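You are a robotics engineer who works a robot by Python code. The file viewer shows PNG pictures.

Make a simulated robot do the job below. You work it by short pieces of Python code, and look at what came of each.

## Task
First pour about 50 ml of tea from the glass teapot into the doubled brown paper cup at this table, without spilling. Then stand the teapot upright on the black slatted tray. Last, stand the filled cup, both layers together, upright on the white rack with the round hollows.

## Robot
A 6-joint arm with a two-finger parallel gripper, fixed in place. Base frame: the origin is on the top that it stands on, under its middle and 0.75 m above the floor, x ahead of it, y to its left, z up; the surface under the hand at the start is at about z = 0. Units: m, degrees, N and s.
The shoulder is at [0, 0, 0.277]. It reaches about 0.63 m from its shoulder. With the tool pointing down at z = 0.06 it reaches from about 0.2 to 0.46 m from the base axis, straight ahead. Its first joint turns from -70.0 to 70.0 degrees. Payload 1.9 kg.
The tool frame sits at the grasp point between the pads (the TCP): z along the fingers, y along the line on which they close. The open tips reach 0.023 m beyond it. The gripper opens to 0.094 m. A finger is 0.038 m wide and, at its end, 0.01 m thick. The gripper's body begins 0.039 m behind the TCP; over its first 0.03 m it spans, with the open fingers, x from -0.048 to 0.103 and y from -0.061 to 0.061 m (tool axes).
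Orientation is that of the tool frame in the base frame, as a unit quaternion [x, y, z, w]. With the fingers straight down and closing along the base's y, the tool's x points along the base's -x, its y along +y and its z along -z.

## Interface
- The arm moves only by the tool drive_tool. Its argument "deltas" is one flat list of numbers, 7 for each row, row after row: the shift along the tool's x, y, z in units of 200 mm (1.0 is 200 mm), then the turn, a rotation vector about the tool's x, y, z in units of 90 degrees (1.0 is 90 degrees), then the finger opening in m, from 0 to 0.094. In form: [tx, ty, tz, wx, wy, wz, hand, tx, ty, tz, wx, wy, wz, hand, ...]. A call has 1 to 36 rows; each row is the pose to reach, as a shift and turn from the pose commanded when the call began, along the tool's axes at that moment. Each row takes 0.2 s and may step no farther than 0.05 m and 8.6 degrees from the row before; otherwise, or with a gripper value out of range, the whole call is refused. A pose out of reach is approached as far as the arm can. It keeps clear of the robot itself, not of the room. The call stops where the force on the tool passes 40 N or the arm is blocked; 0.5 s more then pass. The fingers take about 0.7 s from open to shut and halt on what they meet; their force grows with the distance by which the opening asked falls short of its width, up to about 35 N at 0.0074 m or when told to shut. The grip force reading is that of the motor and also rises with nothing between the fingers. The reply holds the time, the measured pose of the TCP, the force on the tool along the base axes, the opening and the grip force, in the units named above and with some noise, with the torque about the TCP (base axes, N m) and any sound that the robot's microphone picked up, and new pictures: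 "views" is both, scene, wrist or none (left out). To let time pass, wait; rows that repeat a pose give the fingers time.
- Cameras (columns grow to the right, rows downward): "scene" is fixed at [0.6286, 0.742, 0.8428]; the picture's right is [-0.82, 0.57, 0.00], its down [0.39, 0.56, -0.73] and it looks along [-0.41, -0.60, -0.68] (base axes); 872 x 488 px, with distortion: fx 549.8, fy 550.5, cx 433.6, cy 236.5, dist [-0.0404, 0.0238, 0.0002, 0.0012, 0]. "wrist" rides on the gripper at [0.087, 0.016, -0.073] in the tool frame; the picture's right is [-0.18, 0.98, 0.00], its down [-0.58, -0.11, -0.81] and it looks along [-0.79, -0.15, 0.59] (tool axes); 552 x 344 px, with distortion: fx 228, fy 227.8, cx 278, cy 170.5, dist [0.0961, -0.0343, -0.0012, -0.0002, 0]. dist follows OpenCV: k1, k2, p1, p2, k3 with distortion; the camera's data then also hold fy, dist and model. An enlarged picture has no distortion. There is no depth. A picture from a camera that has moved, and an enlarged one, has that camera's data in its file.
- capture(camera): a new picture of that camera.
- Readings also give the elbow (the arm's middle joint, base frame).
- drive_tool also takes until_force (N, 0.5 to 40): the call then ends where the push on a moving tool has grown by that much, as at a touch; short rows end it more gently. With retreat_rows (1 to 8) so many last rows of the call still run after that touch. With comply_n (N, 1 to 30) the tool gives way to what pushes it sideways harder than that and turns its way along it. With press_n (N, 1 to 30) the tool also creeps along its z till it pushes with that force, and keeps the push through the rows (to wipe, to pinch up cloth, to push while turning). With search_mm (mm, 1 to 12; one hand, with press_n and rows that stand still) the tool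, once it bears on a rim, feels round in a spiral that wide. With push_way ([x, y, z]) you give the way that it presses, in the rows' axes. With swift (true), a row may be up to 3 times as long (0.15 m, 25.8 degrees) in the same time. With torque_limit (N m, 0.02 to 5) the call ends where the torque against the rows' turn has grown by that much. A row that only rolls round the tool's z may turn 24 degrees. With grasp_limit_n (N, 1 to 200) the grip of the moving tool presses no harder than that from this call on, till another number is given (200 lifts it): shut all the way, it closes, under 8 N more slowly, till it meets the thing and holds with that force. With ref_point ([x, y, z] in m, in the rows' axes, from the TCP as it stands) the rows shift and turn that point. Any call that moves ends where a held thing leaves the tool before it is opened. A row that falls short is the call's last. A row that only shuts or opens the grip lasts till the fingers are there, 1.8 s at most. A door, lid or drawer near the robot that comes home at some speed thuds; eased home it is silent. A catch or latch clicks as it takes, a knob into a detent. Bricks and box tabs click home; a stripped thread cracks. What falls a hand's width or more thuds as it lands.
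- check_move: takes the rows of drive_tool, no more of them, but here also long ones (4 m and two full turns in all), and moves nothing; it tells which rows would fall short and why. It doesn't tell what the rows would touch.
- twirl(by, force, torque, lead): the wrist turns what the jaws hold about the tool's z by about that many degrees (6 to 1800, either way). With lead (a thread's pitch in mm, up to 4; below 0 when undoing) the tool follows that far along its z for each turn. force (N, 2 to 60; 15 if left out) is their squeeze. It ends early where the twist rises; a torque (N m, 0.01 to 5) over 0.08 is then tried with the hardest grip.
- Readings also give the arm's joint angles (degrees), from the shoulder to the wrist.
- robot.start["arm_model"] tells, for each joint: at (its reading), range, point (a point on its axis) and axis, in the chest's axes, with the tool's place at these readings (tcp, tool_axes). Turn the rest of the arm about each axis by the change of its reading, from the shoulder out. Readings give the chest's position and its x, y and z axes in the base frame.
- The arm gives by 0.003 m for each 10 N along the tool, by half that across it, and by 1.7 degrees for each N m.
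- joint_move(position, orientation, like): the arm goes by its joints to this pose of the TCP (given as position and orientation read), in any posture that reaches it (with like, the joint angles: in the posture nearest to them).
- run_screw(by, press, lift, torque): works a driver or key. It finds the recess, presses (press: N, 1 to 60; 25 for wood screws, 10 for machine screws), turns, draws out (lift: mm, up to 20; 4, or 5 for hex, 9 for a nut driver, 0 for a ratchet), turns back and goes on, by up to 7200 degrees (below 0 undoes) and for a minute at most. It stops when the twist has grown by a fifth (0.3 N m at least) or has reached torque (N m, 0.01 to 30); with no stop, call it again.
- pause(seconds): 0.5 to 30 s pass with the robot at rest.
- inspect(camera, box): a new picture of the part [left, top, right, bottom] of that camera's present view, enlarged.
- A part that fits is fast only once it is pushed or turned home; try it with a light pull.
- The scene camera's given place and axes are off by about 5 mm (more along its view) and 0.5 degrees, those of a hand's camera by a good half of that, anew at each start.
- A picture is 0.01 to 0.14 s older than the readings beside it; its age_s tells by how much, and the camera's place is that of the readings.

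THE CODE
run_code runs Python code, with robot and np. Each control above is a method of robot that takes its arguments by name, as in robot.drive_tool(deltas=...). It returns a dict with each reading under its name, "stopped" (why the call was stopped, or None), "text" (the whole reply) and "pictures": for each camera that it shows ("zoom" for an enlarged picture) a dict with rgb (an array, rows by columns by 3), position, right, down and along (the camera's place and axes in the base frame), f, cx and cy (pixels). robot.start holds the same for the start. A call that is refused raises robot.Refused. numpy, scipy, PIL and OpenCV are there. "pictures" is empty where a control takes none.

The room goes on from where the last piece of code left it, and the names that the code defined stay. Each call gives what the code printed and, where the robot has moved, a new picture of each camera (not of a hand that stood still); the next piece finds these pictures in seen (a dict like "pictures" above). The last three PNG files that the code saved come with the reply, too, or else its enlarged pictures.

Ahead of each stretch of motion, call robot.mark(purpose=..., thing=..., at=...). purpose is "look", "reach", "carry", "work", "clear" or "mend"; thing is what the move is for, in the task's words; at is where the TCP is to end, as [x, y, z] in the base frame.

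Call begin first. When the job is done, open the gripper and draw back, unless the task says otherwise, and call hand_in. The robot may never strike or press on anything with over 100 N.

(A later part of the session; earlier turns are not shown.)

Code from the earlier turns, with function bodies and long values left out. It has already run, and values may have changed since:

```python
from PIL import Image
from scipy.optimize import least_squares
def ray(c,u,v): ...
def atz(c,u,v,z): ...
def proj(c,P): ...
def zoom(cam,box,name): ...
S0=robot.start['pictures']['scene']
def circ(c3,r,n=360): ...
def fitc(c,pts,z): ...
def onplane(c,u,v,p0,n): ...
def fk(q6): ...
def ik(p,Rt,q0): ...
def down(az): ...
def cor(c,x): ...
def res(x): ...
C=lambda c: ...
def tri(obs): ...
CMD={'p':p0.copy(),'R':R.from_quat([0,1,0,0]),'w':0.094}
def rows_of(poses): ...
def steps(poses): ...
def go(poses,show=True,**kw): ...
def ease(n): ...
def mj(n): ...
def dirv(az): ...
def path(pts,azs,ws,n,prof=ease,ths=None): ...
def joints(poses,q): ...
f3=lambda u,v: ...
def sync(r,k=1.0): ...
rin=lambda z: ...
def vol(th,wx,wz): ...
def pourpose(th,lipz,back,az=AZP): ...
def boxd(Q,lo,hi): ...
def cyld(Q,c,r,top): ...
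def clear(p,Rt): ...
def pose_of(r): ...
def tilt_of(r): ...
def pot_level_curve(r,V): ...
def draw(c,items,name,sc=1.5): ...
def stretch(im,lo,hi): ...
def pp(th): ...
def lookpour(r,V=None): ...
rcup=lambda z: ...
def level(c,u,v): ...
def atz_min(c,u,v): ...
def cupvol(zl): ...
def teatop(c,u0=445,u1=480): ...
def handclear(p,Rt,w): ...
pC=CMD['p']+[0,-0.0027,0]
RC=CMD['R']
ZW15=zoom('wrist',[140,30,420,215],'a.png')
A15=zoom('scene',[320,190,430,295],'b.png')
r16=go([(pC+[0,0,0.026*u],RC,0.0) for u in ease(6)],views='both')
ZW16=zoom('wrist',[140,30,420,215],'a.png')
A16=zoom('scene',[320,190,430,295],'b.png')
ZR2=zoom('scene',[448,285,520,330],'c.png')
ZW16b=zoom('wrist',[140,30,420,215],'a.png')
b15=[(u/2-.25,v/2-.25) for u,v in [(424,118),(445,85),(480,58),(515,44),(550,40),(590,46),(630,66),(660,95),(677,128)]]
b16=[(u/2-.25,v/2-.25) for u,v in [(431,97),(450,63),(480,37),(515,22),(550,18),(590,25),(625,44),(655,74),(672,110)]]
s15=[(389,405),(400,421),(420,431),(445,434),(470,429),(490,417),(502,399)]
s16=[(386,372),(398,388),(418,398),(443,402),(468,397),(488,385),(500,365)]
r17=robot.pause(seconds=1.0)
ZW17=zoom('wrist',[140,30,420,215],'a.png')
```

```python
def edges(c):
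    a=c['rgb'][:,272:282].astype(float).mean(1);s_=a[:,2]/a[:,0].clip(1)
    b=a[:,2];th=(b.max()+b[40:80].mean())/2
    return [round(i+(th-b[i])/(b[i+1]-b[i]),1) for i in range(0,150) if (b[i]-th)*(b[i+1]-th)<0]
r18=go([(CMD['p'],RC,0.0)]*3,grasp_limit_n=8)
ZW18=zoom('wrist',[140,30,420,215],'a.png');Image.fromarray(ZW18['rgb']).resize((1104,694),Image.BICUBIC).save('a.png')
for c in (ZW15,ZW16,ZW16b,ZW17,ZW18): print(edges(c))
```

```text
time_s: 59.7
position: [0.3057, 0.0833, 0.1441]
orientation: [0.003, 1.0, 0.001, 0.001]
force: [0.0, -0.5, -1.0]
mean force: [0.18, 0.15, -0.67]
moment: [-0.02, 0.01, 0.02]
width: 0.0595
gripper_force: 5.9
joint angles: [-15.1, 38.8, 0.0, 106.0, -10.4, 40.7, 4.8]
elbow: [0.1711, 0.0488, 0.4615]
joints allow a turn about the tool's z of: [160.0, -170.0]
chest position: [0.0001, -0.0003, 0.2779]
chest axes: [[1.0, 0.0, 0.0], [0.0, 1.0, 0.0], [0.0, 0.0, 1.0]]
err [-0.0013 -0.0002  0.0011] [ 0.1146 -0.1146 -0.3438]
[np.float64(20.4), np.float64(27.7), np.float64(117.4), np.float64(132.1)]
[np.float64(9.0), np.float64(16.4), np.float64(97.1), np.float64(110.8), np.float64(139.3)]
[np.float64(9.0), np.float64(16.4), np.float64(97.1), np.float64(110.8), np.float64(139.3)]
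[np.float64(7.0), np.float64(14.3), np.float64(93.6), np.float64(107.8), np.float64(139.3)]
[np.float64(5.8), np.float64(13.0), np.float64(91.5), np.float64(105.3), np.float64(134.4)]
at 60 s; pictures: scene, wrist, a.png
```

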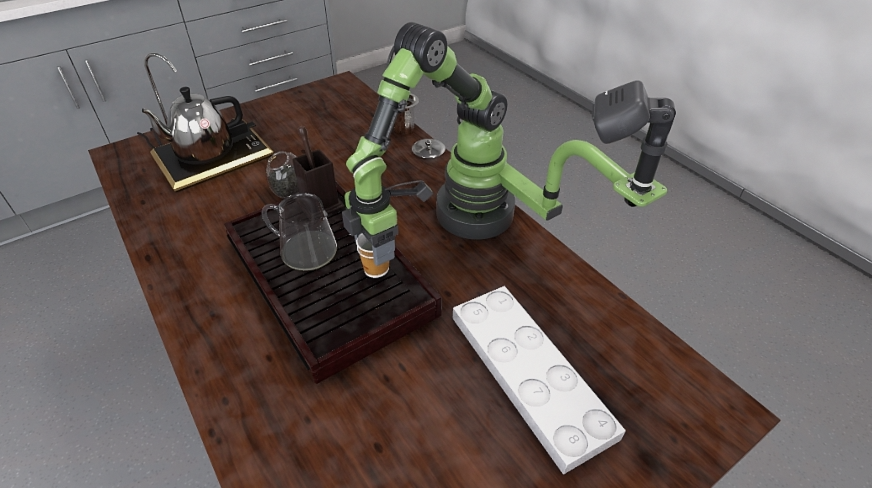

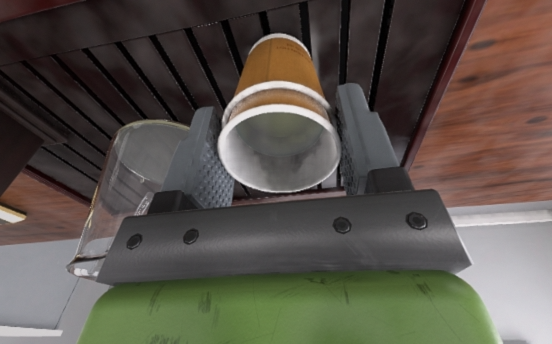

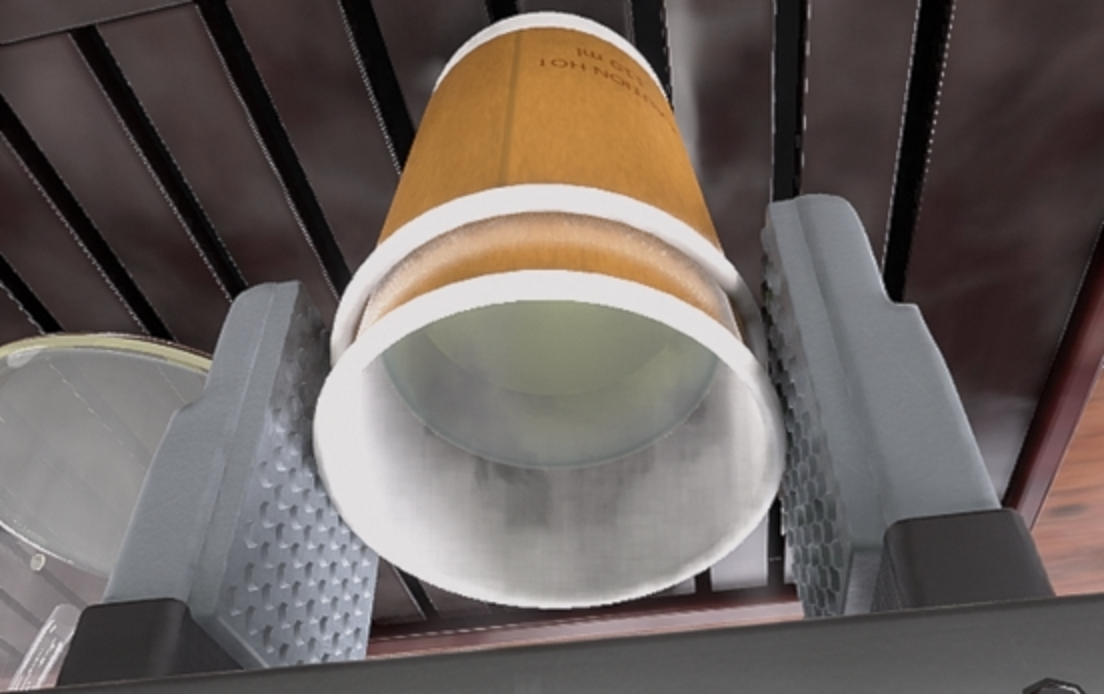

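```python
r19=robot.pause(seconds=0.8);print(r19['text'])
ZW19=zoom('wrist',[140,30,420,215],'a.png');Image.fromarray(ZW19['rgb']).resize((1104,694),Image.BICUBIC).save('a.png')
for c in (ZW18,ZW19): print(edges(c))
A19=zoom('scene',[345,228,410,285],'b.png')
```

```text
time_s: 60.5
position: [0.3062, 0.0831, 0.1433]
orientation: [0.003, 1.0, 0.001, 0.001]
force: [-0.1, -0.2, 0.1]
mean force: [0.11, 0.12, -0.36]
moment: [-0.03, 0.0, 0.0]
width: 0.0583
gripper_force: 5.3
joint angles: [-15.1, 38.9, 0.0, 106.0, -10.3, 40.7, 4.8]
elbow: [0.1711, 0.0488, 0.4615]
chest position: [0.0001, -0.0003, 0.2779]
chest axes: [[1.0, 0.0, 0.0], [0.0, 1.0, 0.0], [0.0, 0.0, 1.0]]
[np.float64(5.8), np.float64(13.0), np.float64(91.5), np.float64(105.3), np.float64(134.4)]
[np.float64(2.2), np.float64(9.1), np.float64(84.8), np.float64(98.8), np.float64(122.0), np.float64(137.5)]
at 61 s; pictures: scene, wrist, a.png, b.png
```

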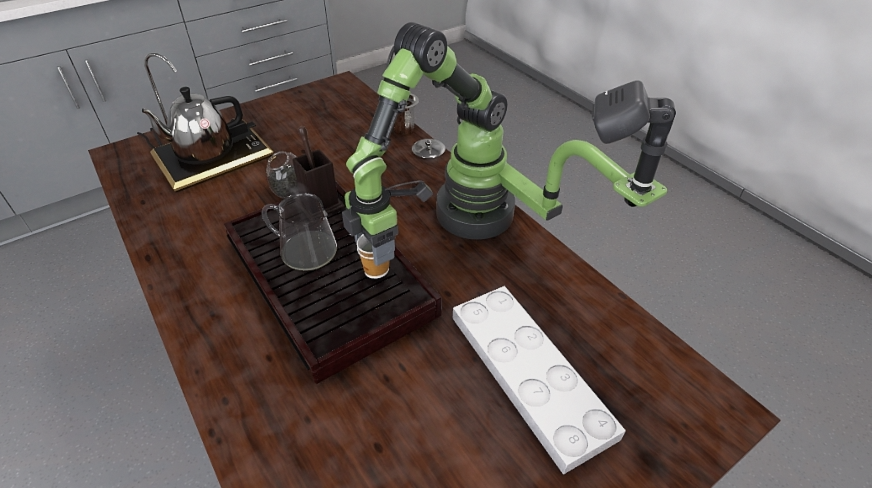

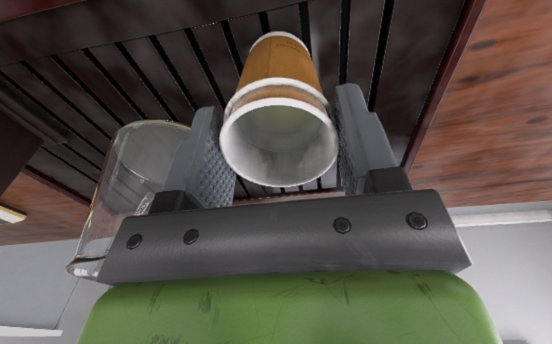

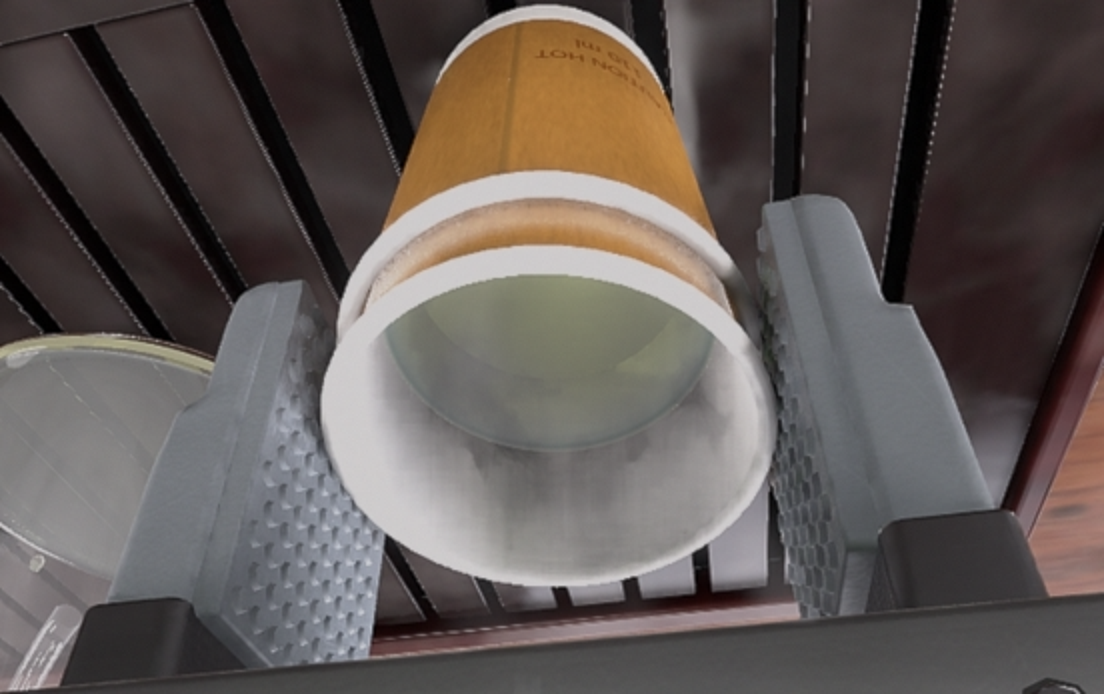

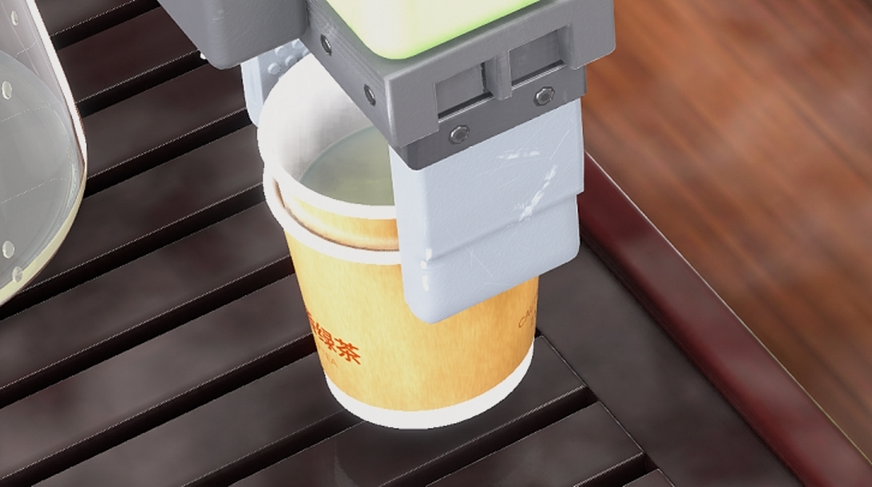

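```python
s19=[(326,378),(340,405),(370,422),(420,430),(465,421),(505,398),(528,370)]
zs=np.arange(0.058,0.072,0.001);fs=[fitc(C(A19),s19,zz)[0] for zz in zs]
zb=zs[np.argmin([np.linalg.norm(f_[:2]-[0.3066,0.0855]) for f_ in fs])];print('bottom z',zb)
drop=float(np.clip(zb-0.0545,0.007,0.013))+0.001
robot.mark(purpose='mend',thing='filled doubled paper cup',at=[0.306,0.0835,0.104])
pa=CMD['p'].copy();pb=pa-[0,0,drop]
P=[(pa+(pb-pa)*u,RC,0.0) for u in ease(4)]+[(pb,RC,0.0),(pb,RC,0.0),(pb,RC,0.066),(pb,RC,0.074),(pb,RC,0.074)]
r20=go(P,grasp_limit_n=5,views='both')
ZW20=zoom('wrist',[140,30,420,215],'a.png');Image.fromarray(ZW20['rgb']).resize((1104,694),Image.BICUBIC).save('a.png')
A20=zoom('scene',[345,228,410,285],'b.png')
```

```text
bottom z 0.068
time_s: 62.8
position: [0.3072, 0.0833, 0.1301]
orientation: [0.003, 1.0, 0.001, 0.001]
force: [-0.2, -0.8, -0.3]
mean force: [0.31, 0.05, 0.36]
moment: [0.02, 0.01, 0.0]
width: 0.074
gripper_force: 0.0
joint angles: [-15.1, 41.3, 0.0, 106.0, -9.5, 37.7, 5.6]
elbow: [0.1831, 0.0479, 0.4573]
joints allow a turn about the tool's z of: [160.0, -170.0]
chest position: [0.0001, -0.0003, 0.2779]
chest axes: [[1.0, 0.0, 0.0], [0.0, 1.0, 0.0], [0.0, 0.0, 1.0]]
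err [ 0.0002 -0.0002  0.0011] [ 0.1146 -0.1146 -0.3438]
at 63 s; pictures: scene, wrist, a.png, b.png
```

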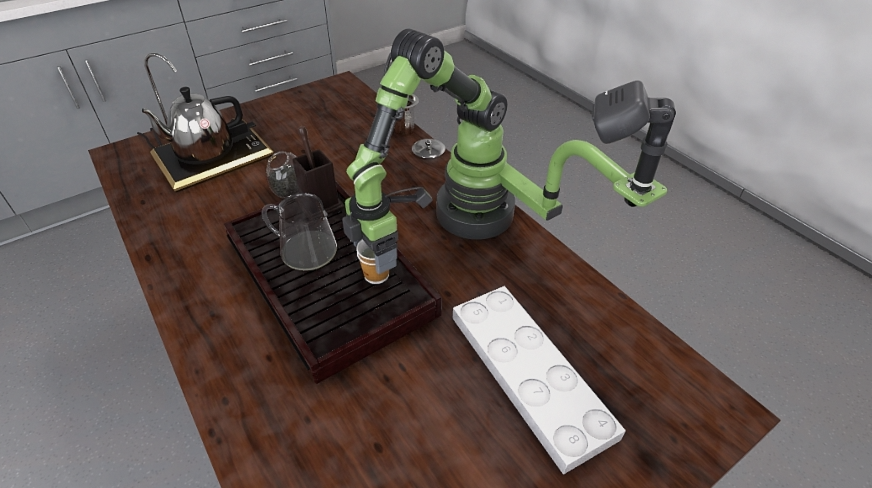

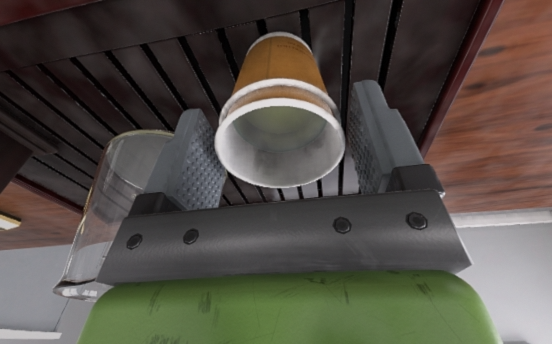

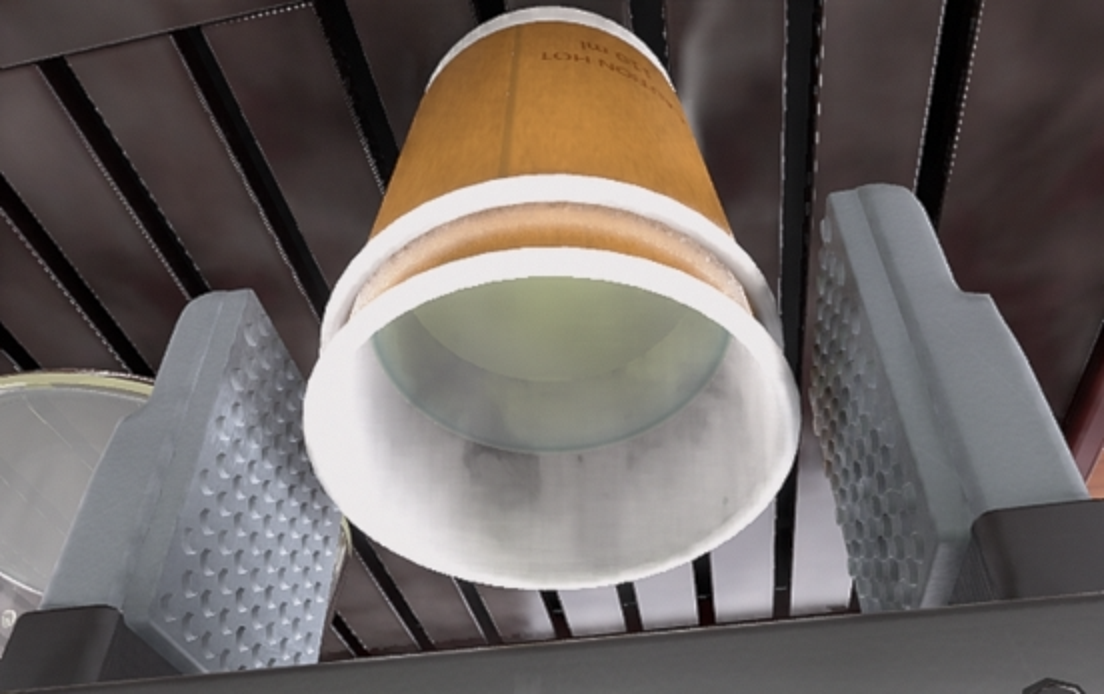

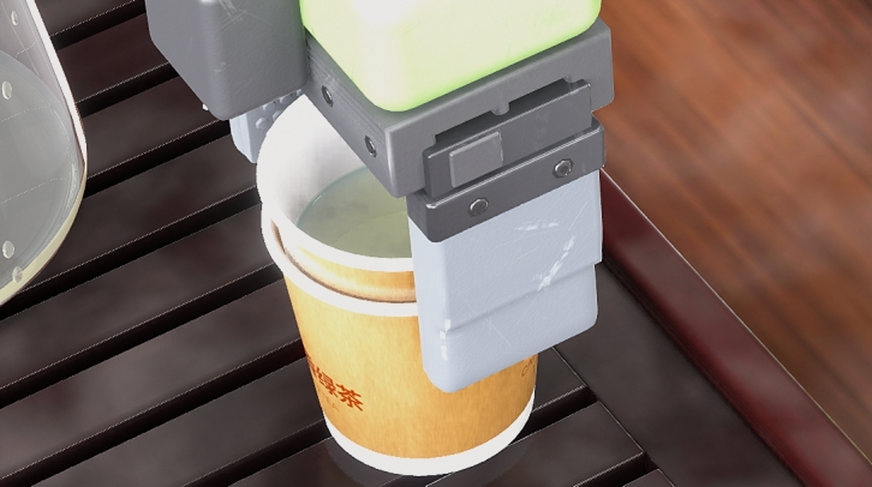

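```python
rim20=[(u/2-.25,v/2-.25) for u,v in [(303,415),(320,360),(370,302),(450,262),(550,246),(650,261),(735,303),(785,360),(801,420),(785,480),(735,535),(650,577),(555,590),(460,577),(375,537),(322,480)]]
f20=fitc(ZW20,rim20,0.1276);print(f20)
off=np.clip(f20[0][:2]-np.array(r20['position'])[:2],-0.003,0.003)
pa=CMD['p'].copy();pD=np.array([pa[0]+off[0],pa[1]+off[1],0.104])
P=[(pa+(pD-pa)*u,RC,0.074) for u in ease(5)]+[(pD,RC,0.074)]+[(pD,RC,0.0)]*14
r21=go(P,grasp_limit_n=5,views='both')
ZW21=zoom('wrist',[140,30,420,215],'a.png');Image.fromarray(ZW21['rgb']).resize((1104,694),Image.BICUBIC).save('a.png')
A21=zoom('scene',[345,228,410,285],'b.png')
```

```text
(array([0.308 , 0.0832, 0.0328]), np.float64(0.0007400952151103979))
time_s: 67.9
position: [0.3068, 0.0825, 0.1056]
orientation: [-0.002, 1.0, -0.002, -0.002]
force: [-1.4, 0.1, -0.7]
mean force: [-0.01, -0.01, 0.37]
moment: [-0.04, -0.02, 0.0]
width: 0.0613
gripper_force: 2.7
joint angles: [-15.2, 45.7, 0.0, 106.1, -8.8, 32.8, 7.1]
elbow: [0.1956, 0.0531, 0.4397]
joints allow a turn about the tool's z of: [160.0, -180.0]
chest position: [0.0001, -0.0003, 0.2779]
chest axes: [[1.0, 0.0, 0.0], [0.0, 1.0, 0.0], [0.0, 0.0, 1.0]]
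err [-0.001  -0.0009  0.0016] [-0.2292  0.2292  0.2292]
at 68 s; pictures: scene, wrist, a.png, b.png
```

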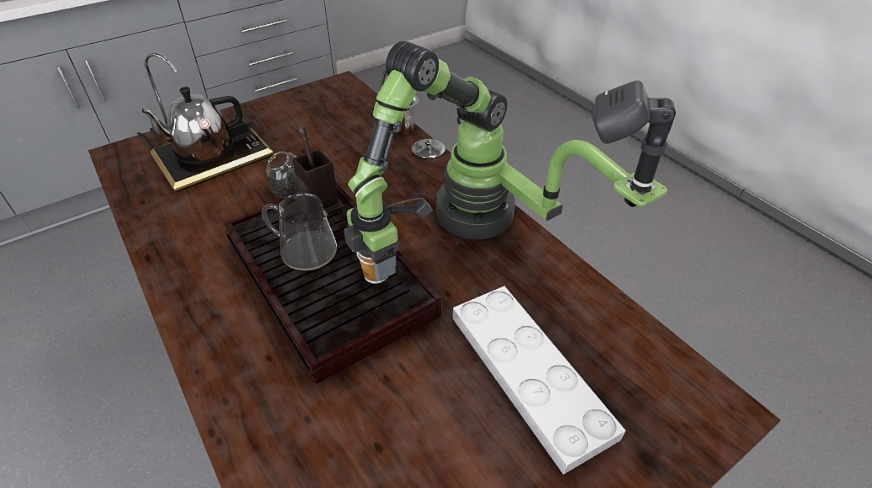

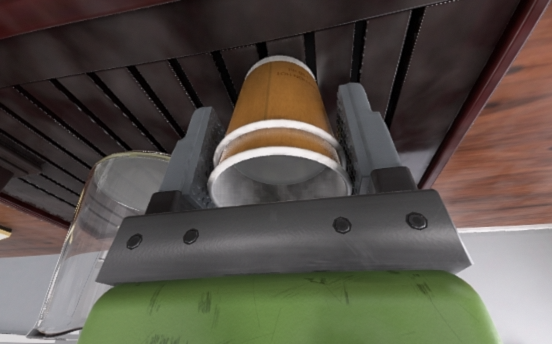

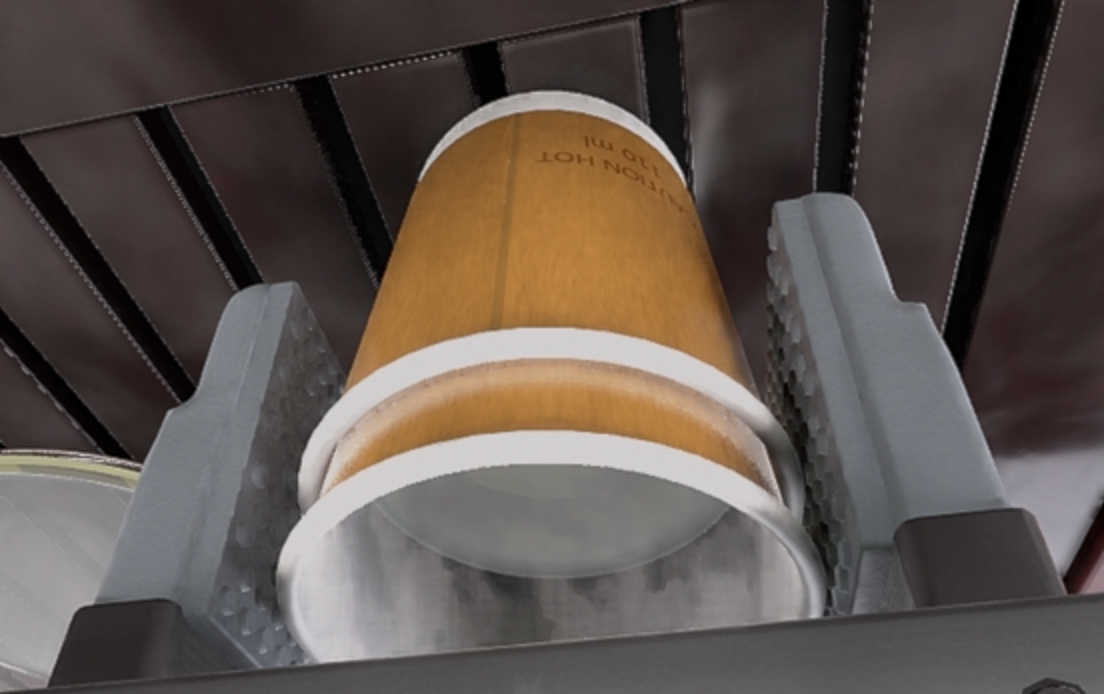

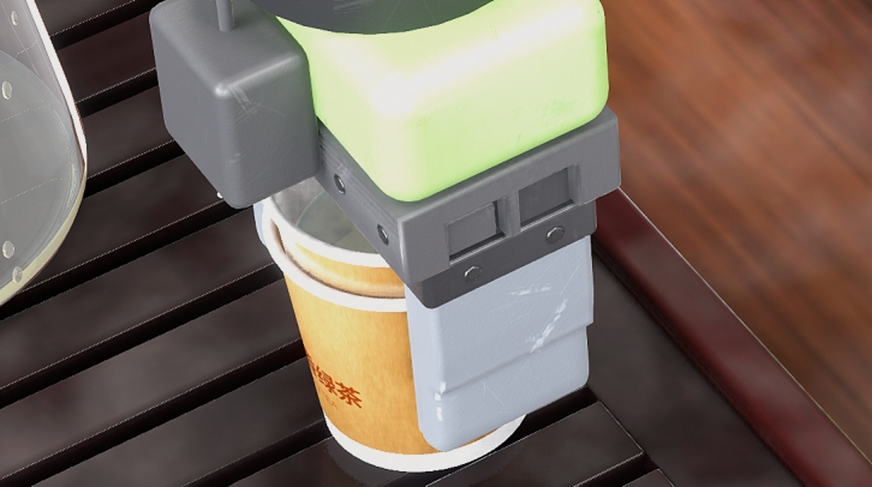

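```python
r22=go([(pD,RC,0.0)]*7,grasp_limit_n=8)
ZW22=zoom('wrist',[140,30,420,215],'a.png');Image.fromarray(ZW22['rgb']).resize((1104,694),Image.BICUBIC).save('a.png')
def edges(c):
    b=c['rgb'][:,272:282,2].astype(float).mean(1);th=(b[:240].max()+np.percentile(b[:200],20))/2
    return [round(float(i+(th-b[i])/(b[i+1]-b[i])),1) for i in range(0,236) if (b[i]-th)*(b[i+1]-th)<0]
print(edges(ZW21),edges(ZW22))
```

```text
time_s: 69.6
position: [0.3068, 0.0825, 0.1056]
orientation: [-0.002, 1.0, -0.002, -0.002]
force: [-0.4, -0.3, 2.5]
mean force: [-0.27, 0.11, 1.54]
moment: [-0.03, -0.01, 0.0]
width: 0.0585
gripper_force: 5.4
joint angles: [-15.3, 45.7, 0.0, 106.1, -8.8, 32.8, 7.2]
elbow: [0.1956, 0.0531, 0.4397]
joints allow a turn about the tool's z of: [160.0, -180.0]
chest position: [0.0001, -0.0003, 0.2779]
chest axes: [[1.0, 0.0, 0.0], [0.0, 1.0, 0.0], [0.0, 0.0, 1.0]]
err [-0.001  -0.0009  0.0016] [-0.2292  0.2292  0.2292]
[45.3, 54.3, 163.3, 179.7, 214.6, 232.4] [45.1, 54.2, 163.0, 179.0, 214.6, 231.7]
at 70 s; pictures: scene, wrist, a.png
```

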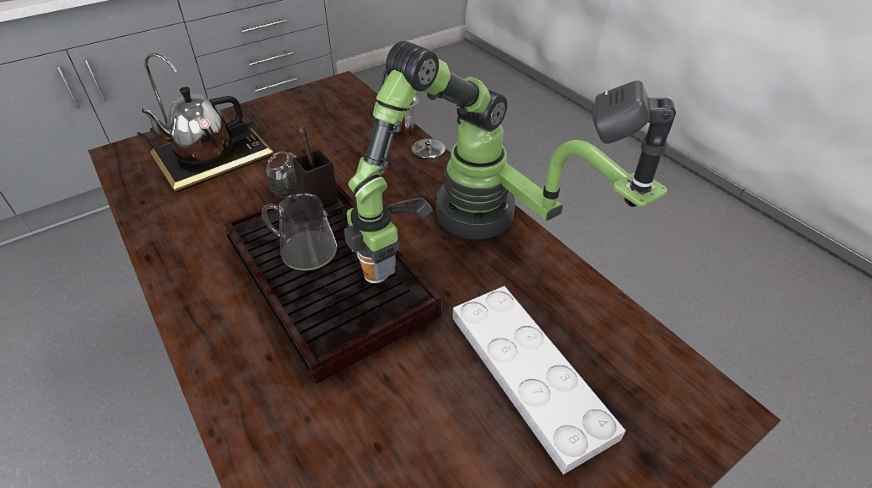

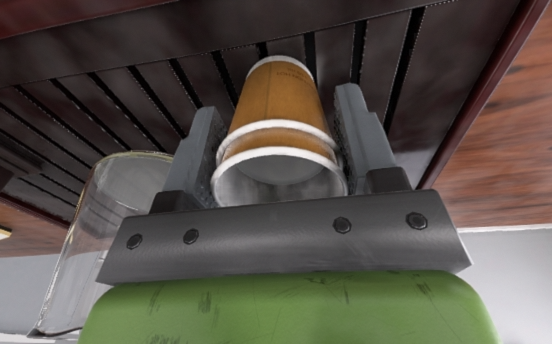

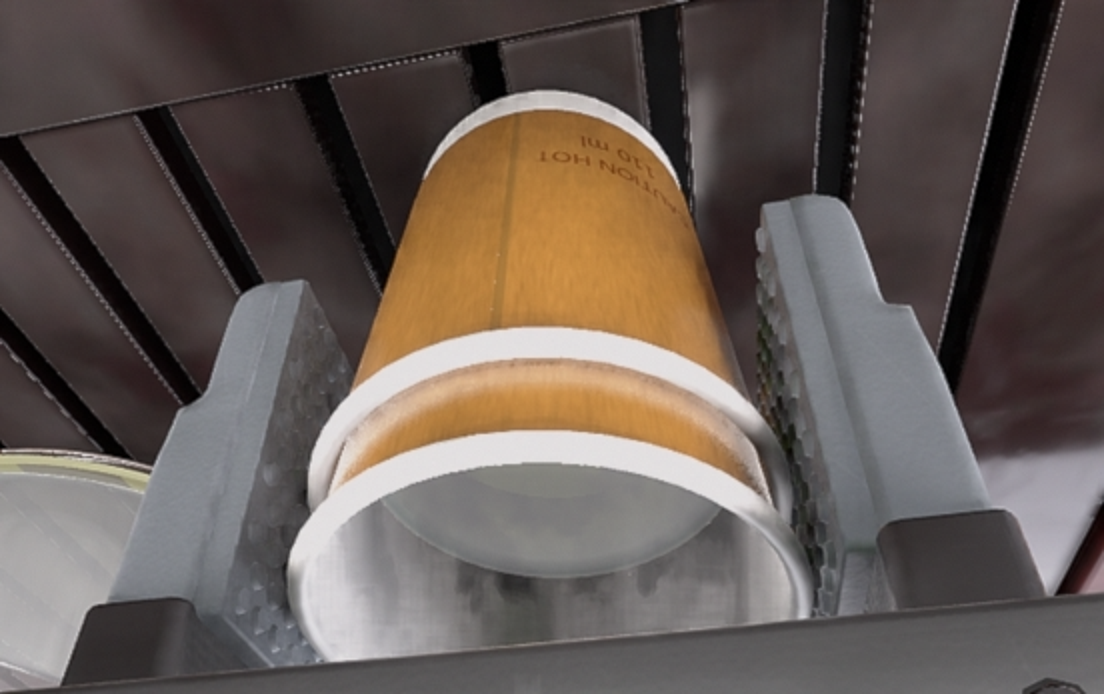

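```python
robot.mark(purpose='carry',thing='filled doubled paper cup',at=[0.195,0.250,0.077])
r23=go([(pD+[0,0,0.028*u],RC,0.0) for u in ease(7)],grasp_limit_n=5,views='both')
ZW23=zoom('wrist',[140,30,420,215],'a.png');Image.fromarray(ZW23['rgb']).resize((1104,694),Image.BICUBIC).save('a.png')
print(edges(ZW22),edges(ZW23))
A23=zoom('scene',[345,228,410,285],'b.png')
h5b=[(176,290),(188,238),(225,198),(270,180),(320,175),(385,187),(440,219),(474,262),(485,305),(470,356),(430,394),(385,412),(335,417),(275,406),(220,374),(187,333)]
print('corner',atz(C(ZR2),97,358,0),[atz(C(ZR2),102,246,zz) for zz in (0.026,0.028,0.03)])
for zz in (0.026,0.028,0.03): print(zz,fitc(C(ZR2),h5b,zz))
print('bracket',[atz(C(S0),552,210,zz) for zz in (0.1,0.15,0.2)])
```

```text
time_s: 71.4
position: [0.309, 0.0838, 0.1328]
orientation: [-0.002, 1.0, -0.002, -0.002]
force: [-0.1, -0.2, -0.2]
moment: [0.03, -0.02, 0.02]
width: 0.0581
gripper_force: 4.5
joint angles: [-15.3, 41.1, 0.0, 105.4, -10.4, 38.9, 5.5]
elbow: [0.1798, 0.0507, 0.4541]
joints allow a turn about the tool's z of: [160.0, -170.0]
chest position: [0.0001, -0.0003, 0.2779]
chest axes: [[1.0, 0.0, 0.0], [0.0, 1.0, 0.0], [0.0, 0.0, 1.0]]
err [0.0012 0.0004 0.0008] [-0.2292  0.2292  0.2292]
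[45.1, 54.2, 163.0, 179.0, 214.6, 231.7] [44.8, 54.3, 163.1, 178.8, 214.7, 231.9]
corner [0.2222 0.2208 0.    ] [array([0.2196, 0.2175, 0.026 ]), array([0.2206, 0.2188, 0.028 ]), array([0.2217, 0.2202, 0.03  ])]
0.026 (array([0.1932, 0.2484, 0.0268]), np.float64(0.0006676966574793823))
0.028 (array([0.1943, 0.2496, 0.0268]), np.float64(0.0006660439042190727))
0.03 (array([0.1954, 0.2508, 0.0267]), np.float64(0.0006643911509756281))
bracket [array([-0.0633,  0.1713,  0.1   ]), array([-0.0162,  0.2103,  0.15  ]), array([0.031 , 0.2493, 0.2   ])]
at 71 s; pictures: scene, wrist, a.png, b.png
```

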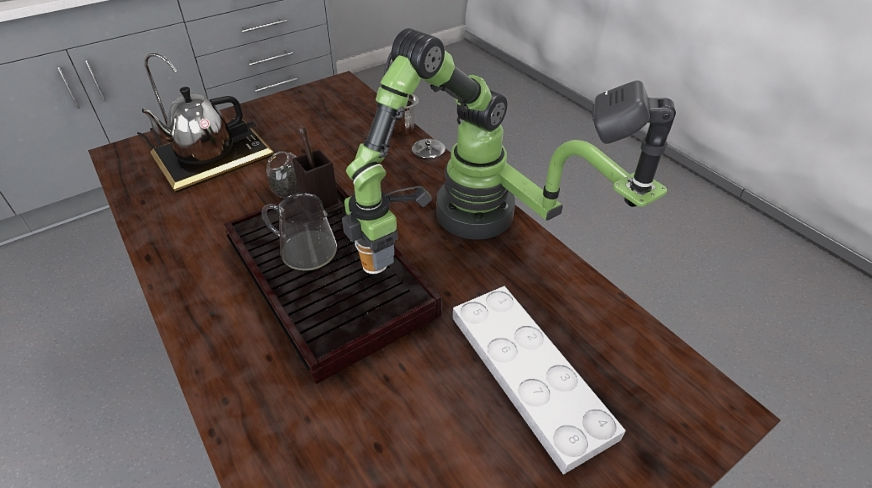

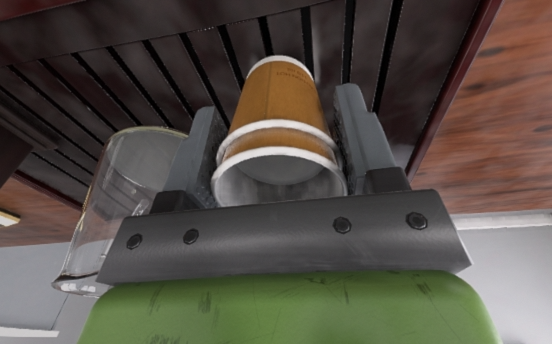

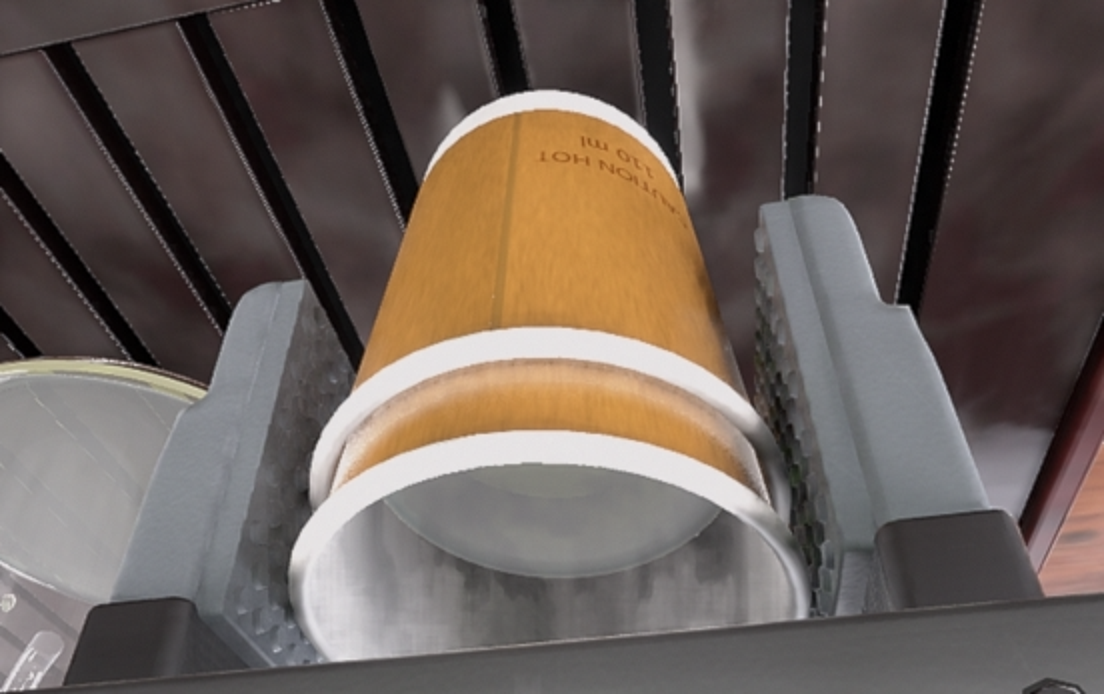

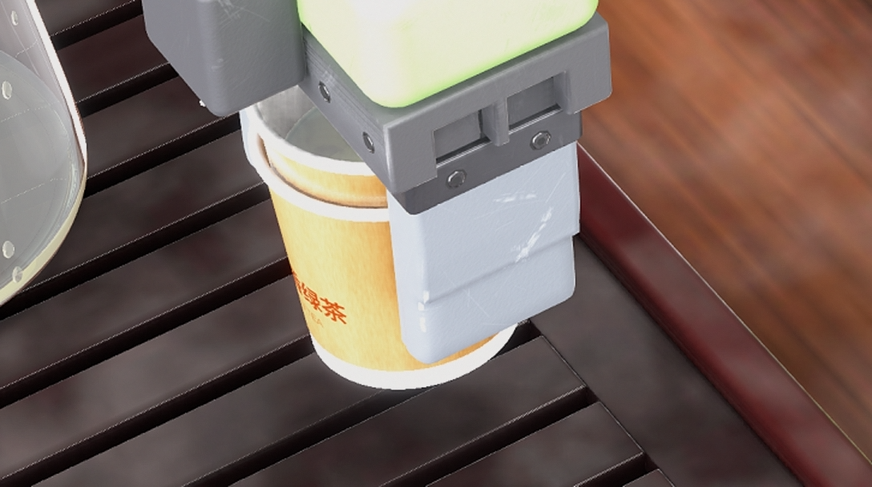

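```python
T5=np.array([0.1938,0.2488,0.090])
P=path([CMD['p'],[0.255,0.17,0.14],[0.203,0.238,0.13],T5+[0,0,0.018],T5],[180,182,185,185,185],[0]*5,22,prof=mj)
print(steps(P),min(boxd(circ(p-[0,0,0.051],0.026,40),[0.232,-0.24,0],[0.505,0.21,0.058]) for p,_,_ in P))
chk=robot.check_move(deltas=rows_of(P));print(chk['text'])
if 'every row is in reach' in chk['text']:
    r24=go(P,views='both')
    ZW24=zoom('wrist',[140,30,420,215],'t.png');print(edges(ZW23),edges(ZW24))
    ZW24b=zoom('wrist',[190,10,370,125],'a.png');Image.fromarray(ZW24b['rgb']).resize((1104,694),Image.BICUBIC).save('a.png')
    A24=zoom('scene',[442,275,514,330],'b.png')
```

```text
[0.0216 0.8745] 0.02303737318491663
every row is in reach
time_s: 75.9
position: [0.1946, 0.2476, 0.0929]
orientation: [-0.041, 0.999, 0.0, -0.004]
force: [0.3, -0.3, 0.0]
moment: [0.0, 0.01, -0.01]
width: 0.0578
gripper_force: 3.7
joint angles: [-51.7, 48.1, 0.0, 106.5, -6.6, 29.8, 38.6]
elbow: [0.1268, 0.1661, 0.4288]
joints allow a turn about the tool's z of: [130.0, -210.0]
chest position: [0.0001, -0.0003, 0.2779]
chest axes: [[1.0, 0.0, 0.0], [0.0, 1.0, 0.0], [0.0, 0.0, 1.0]]
err [ 0.0008 -0.0012  0.0029] [-0.02    0.458  -0.2997]
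[44.8, 54.3, 163.1, 178.8, 214.7, 231.9] [1.6, 11.5, 30.4, 45.4, 53.9, 163.9, 177.6, 216.5, 231.0]
at 76 s; pictures: scene, wrist, t.png, a.png, b.png
```

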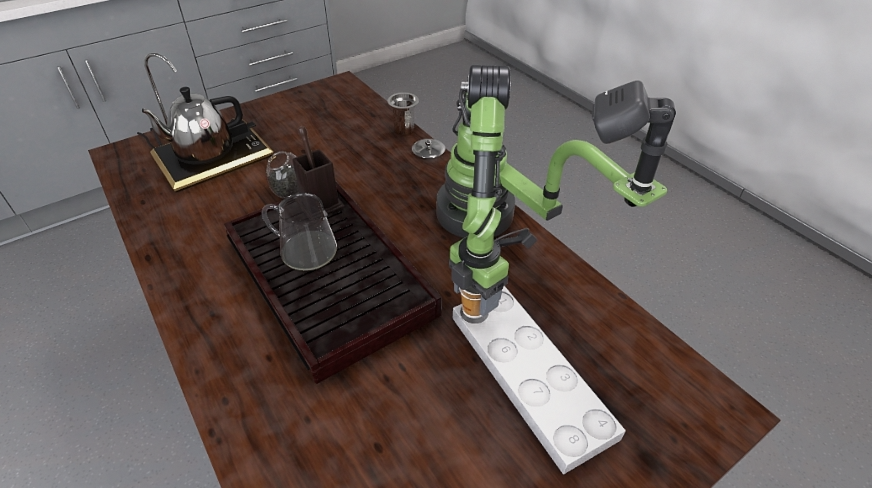

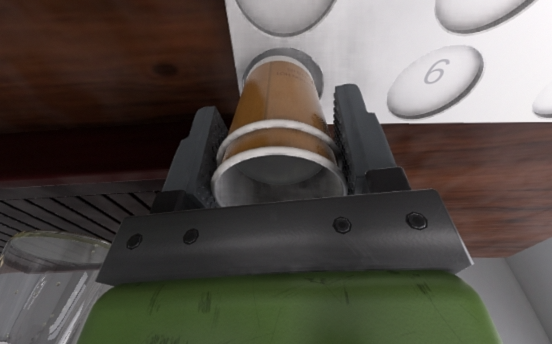

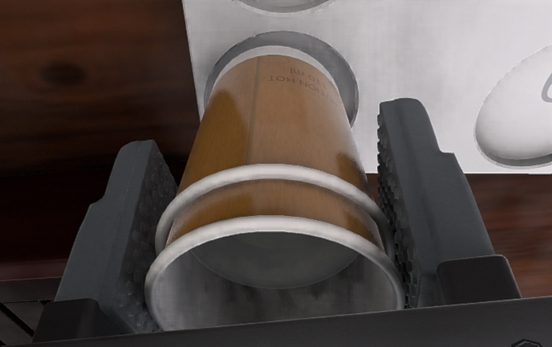

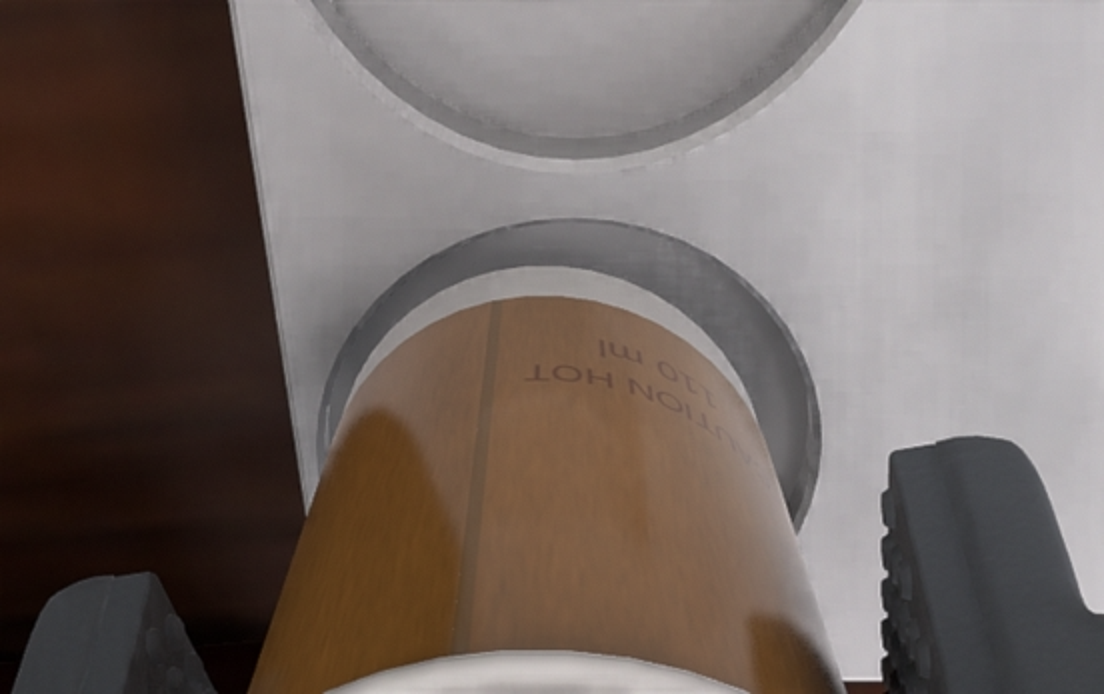

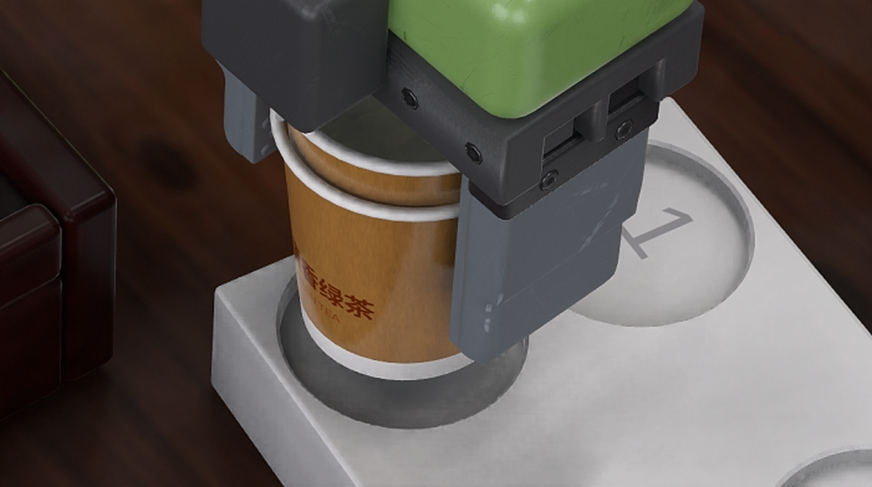

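```python
p24,R24=pose_of(r24)
hw=[(u/2-.25,v/2-.25) for u,v in [(317,430),(330,375),(365,315),(420,264),(490,230),(570,218),(650,229),(720,262),(775,313),(810,375),(822,440),(810,505)]]
cw=[(u/2-.25,v/2-.25) for u,v in [(358,378),(390,330),(440,290),(490,271),(545,265),(600,272),(655,295),(705,337),(745,390)]]
for zz in (0.026,0.028,0.03,0.032): print('hollow',zz,fitc(ZW24b,hw,zz),fitc(C(ZR2),h5b,zz)[0])
zb=p24[2]-0.0511
def fite(c,pts,z,a=0.024):
    Q=np.array([atz(c,u,v,z) for u,v in pts])[:,:2];ex=dirv(185)[:2];ey=dirv(95)[:2]
    s_=least_squares(lambda p:(np.hypot((Q-p[:2])@ex/a,(Q-p[:2])@ey/p[2])-1)*a,[*p24[:2],0.022]);return s_.x,np.abs(s_.fun).max()
print('cup',zb,fite(ZW24b,cw,zb))
cs=[(303,318),(318,345),(345,366),(375,377),(405,380),(440,375),(465,365)]
print('cup scene',fite(C(A24),cs,zb))
# hollow depth from far wall of hollow 1
top=atz(ZW24b,580/2,171/2,0.029);o,d=ray(ZW24b,580/2,138/2);print('floor z',(o+d*((top[0]-0.001-o[0])/d[0]))[2])
```

```text
hollow 0.026 (array([0.2008, 0.2504, 0.0279]), np.float64(0.0001470494559685058)) [0.1932 0.2484 0.0268]
hollow 0.028 (array([0.1995, 0.2505, 0.0275]), np.float64(0.00014493970760833322)) [0.1943 0.2496 0.0268]
hollow 0.03 (array([0.1981, 0.2506, 0.0271]), np.float64(0.00014282995924462874)) [0.1954 0.2508 0.0267]
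hollow 0.032 (array([0.1968, 0.2507, 0.0267]), np.float64(0.00014072021088007772)) [0.1965 0.2521 0.0266]
cup 0.0418 (array([0.1931, 0.2492, 0.0212]), np.float64(0.00016886784625417484))
cup scene (array([0.1949, 0.2519, 0.0212]), np.float64(0.00010793507612851184))
floor z 0.02470153748940529
at 76 s; pictures: none, as the robot has not moved
```

```python
pa=CMD['p'].copy();RR=CMD['R'];pb=pa+[0.0026,0.0014,-0.0065]
r25=go([(pa+(pb-pa)*u,RR,0.0) for u in ease(4)])
ZW25=zoom('wrist',[190,10,370,125],'a.png');Image.fromarray(ZW25['rgb']).resize((1104,694),Image.BICUBIC).save('a.png')
A25=zoom('scene',[442,275,514,330],'b.png')
```

```text
time_s: 77.0
position: [0.1967, 0.2497, 0.0855]
orientation: [-0.041, 0.999, 0.0, -0.004]
force: [0.7, -0.7, -1.4]
moment: [-0.02, -0.02, 0.0]
width: 0.0578
gripper_force: 3.6
joint angles: [-51.6, 49.6, 0.0, 105.6, -6.4, 29.1, 38.6]
elbow: [0.1313, 0.1658, 0.4274]
joints allow a turn about the tool's z of: [130.0, -210.0]
chest position: [0.0001, -0.0003, 0.2779]
chest axes: [[1.0, 0.0, 0.0], [0.0, 1.0, 0.0], [0.0, 0.0, 1.0]]
err [ 0.0003 -0.0005  0.002 ] [-0.02    0.458  -0.2997]
at 77 s; pictures: scene, wrist, a.png, b.png
```

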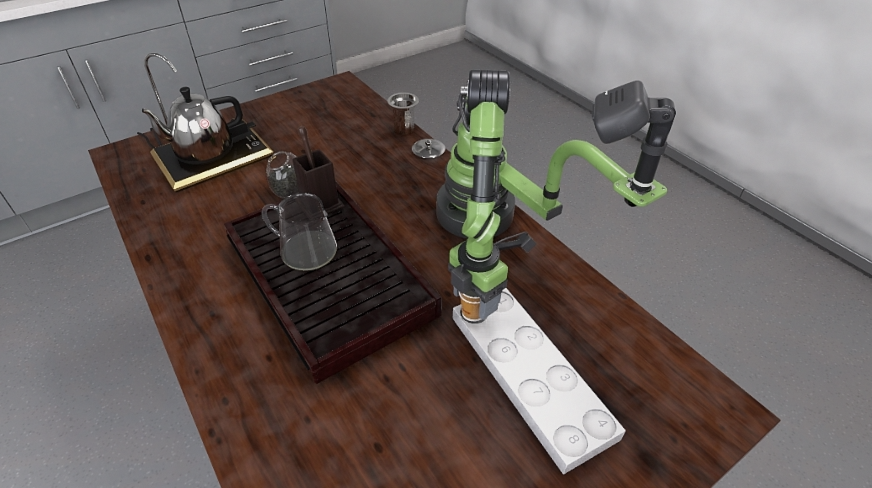

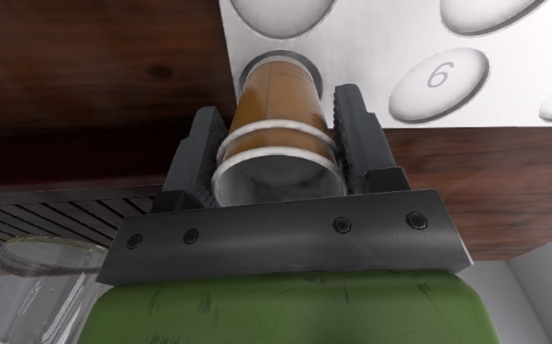

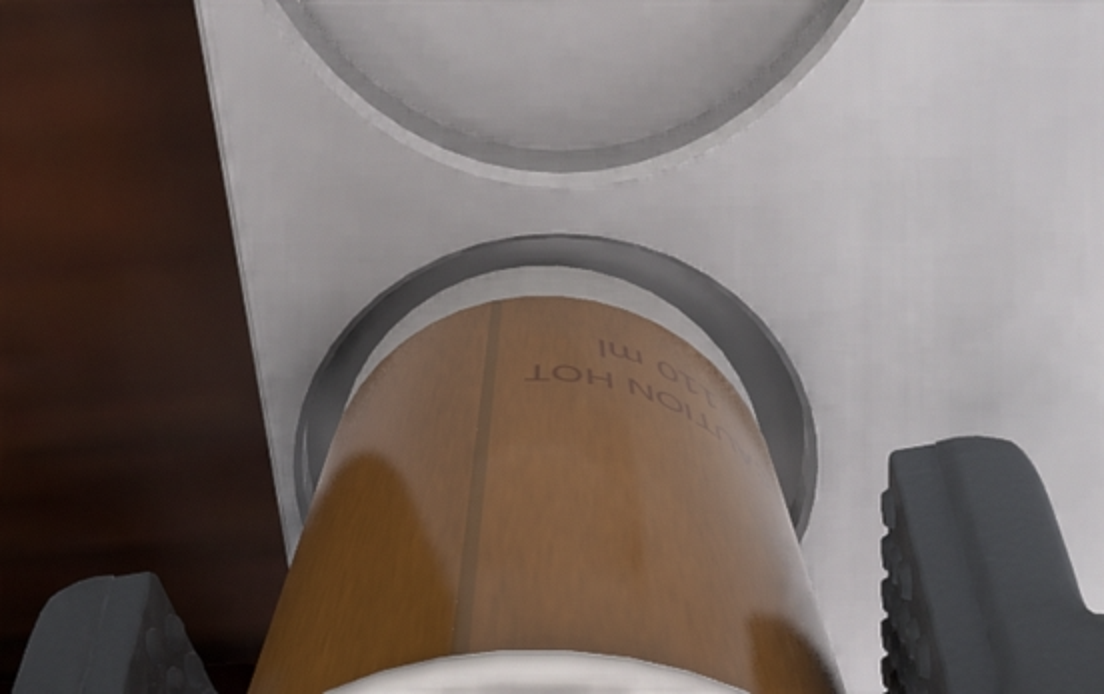

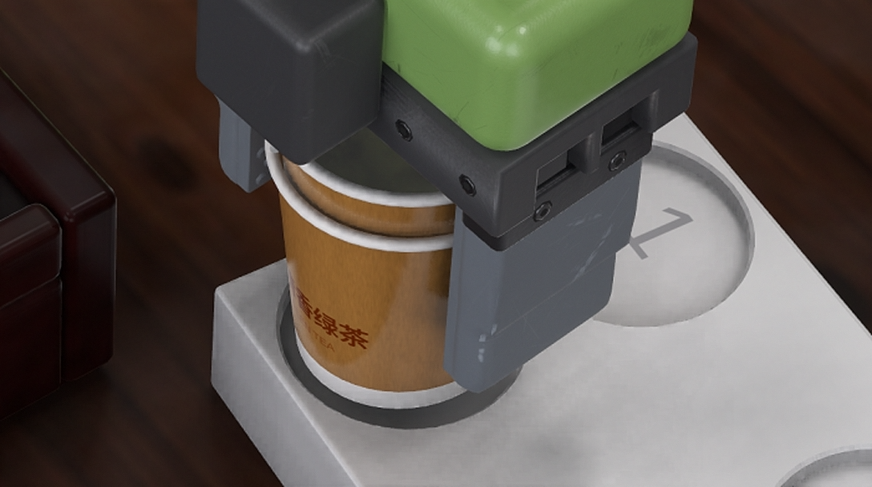

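```python
pa=CMD['p'].copy()
r26=go([(pa-[0,0,d],RR,0.0) for d in [0.0012,0.0026,0.004,0.005,0.006,0.007,0.008,0.009]],until_force=2.0,views='both')
ZW26=zoom('wrist',[190,10,370,125],'a.png');Image.fromarray(ZW26['rgb']).resize((1104,694),Image.BICUBIC).save('a.png')
A26=zoom('scene',[442,275,514,330],'b.png')
```

```text
time_s: 78.9
position: [0.1968, 0.2507, 0.0785]
orientation: [-0.041, 0.999, 0.0, -0.004]
force: [0.4, 1.0, -0.1]
moment: [-0.03, -0.03, 0.0]
width: 0.0578
gripper_force: 4.1
joint angles: [-51.6, 50.6, 0.0, 105.4, -6.1, 28.0, 38.9]
elbow: [0.131, 0.17, 0.4217]
joints allow a turn about the tool's z of: [130.0, -210.0]
chest position: [0.0001, -0.0003, 0.2779]
chest axes: [[1.0, 0.0, 0.0], [0.0, 1.0, 0.0], [0.0, 0.0, 1.0]]
stopped in row 7: the force on the tool changed by as much as was asked; the commanded pose now lies on the row's line, as far along as the tool got
err [0.0004 0.0005 0.004 ] [-0.02    0.458  -0.2997]
at 79 s; pictures: scene, wrist, a.png, b.png
```

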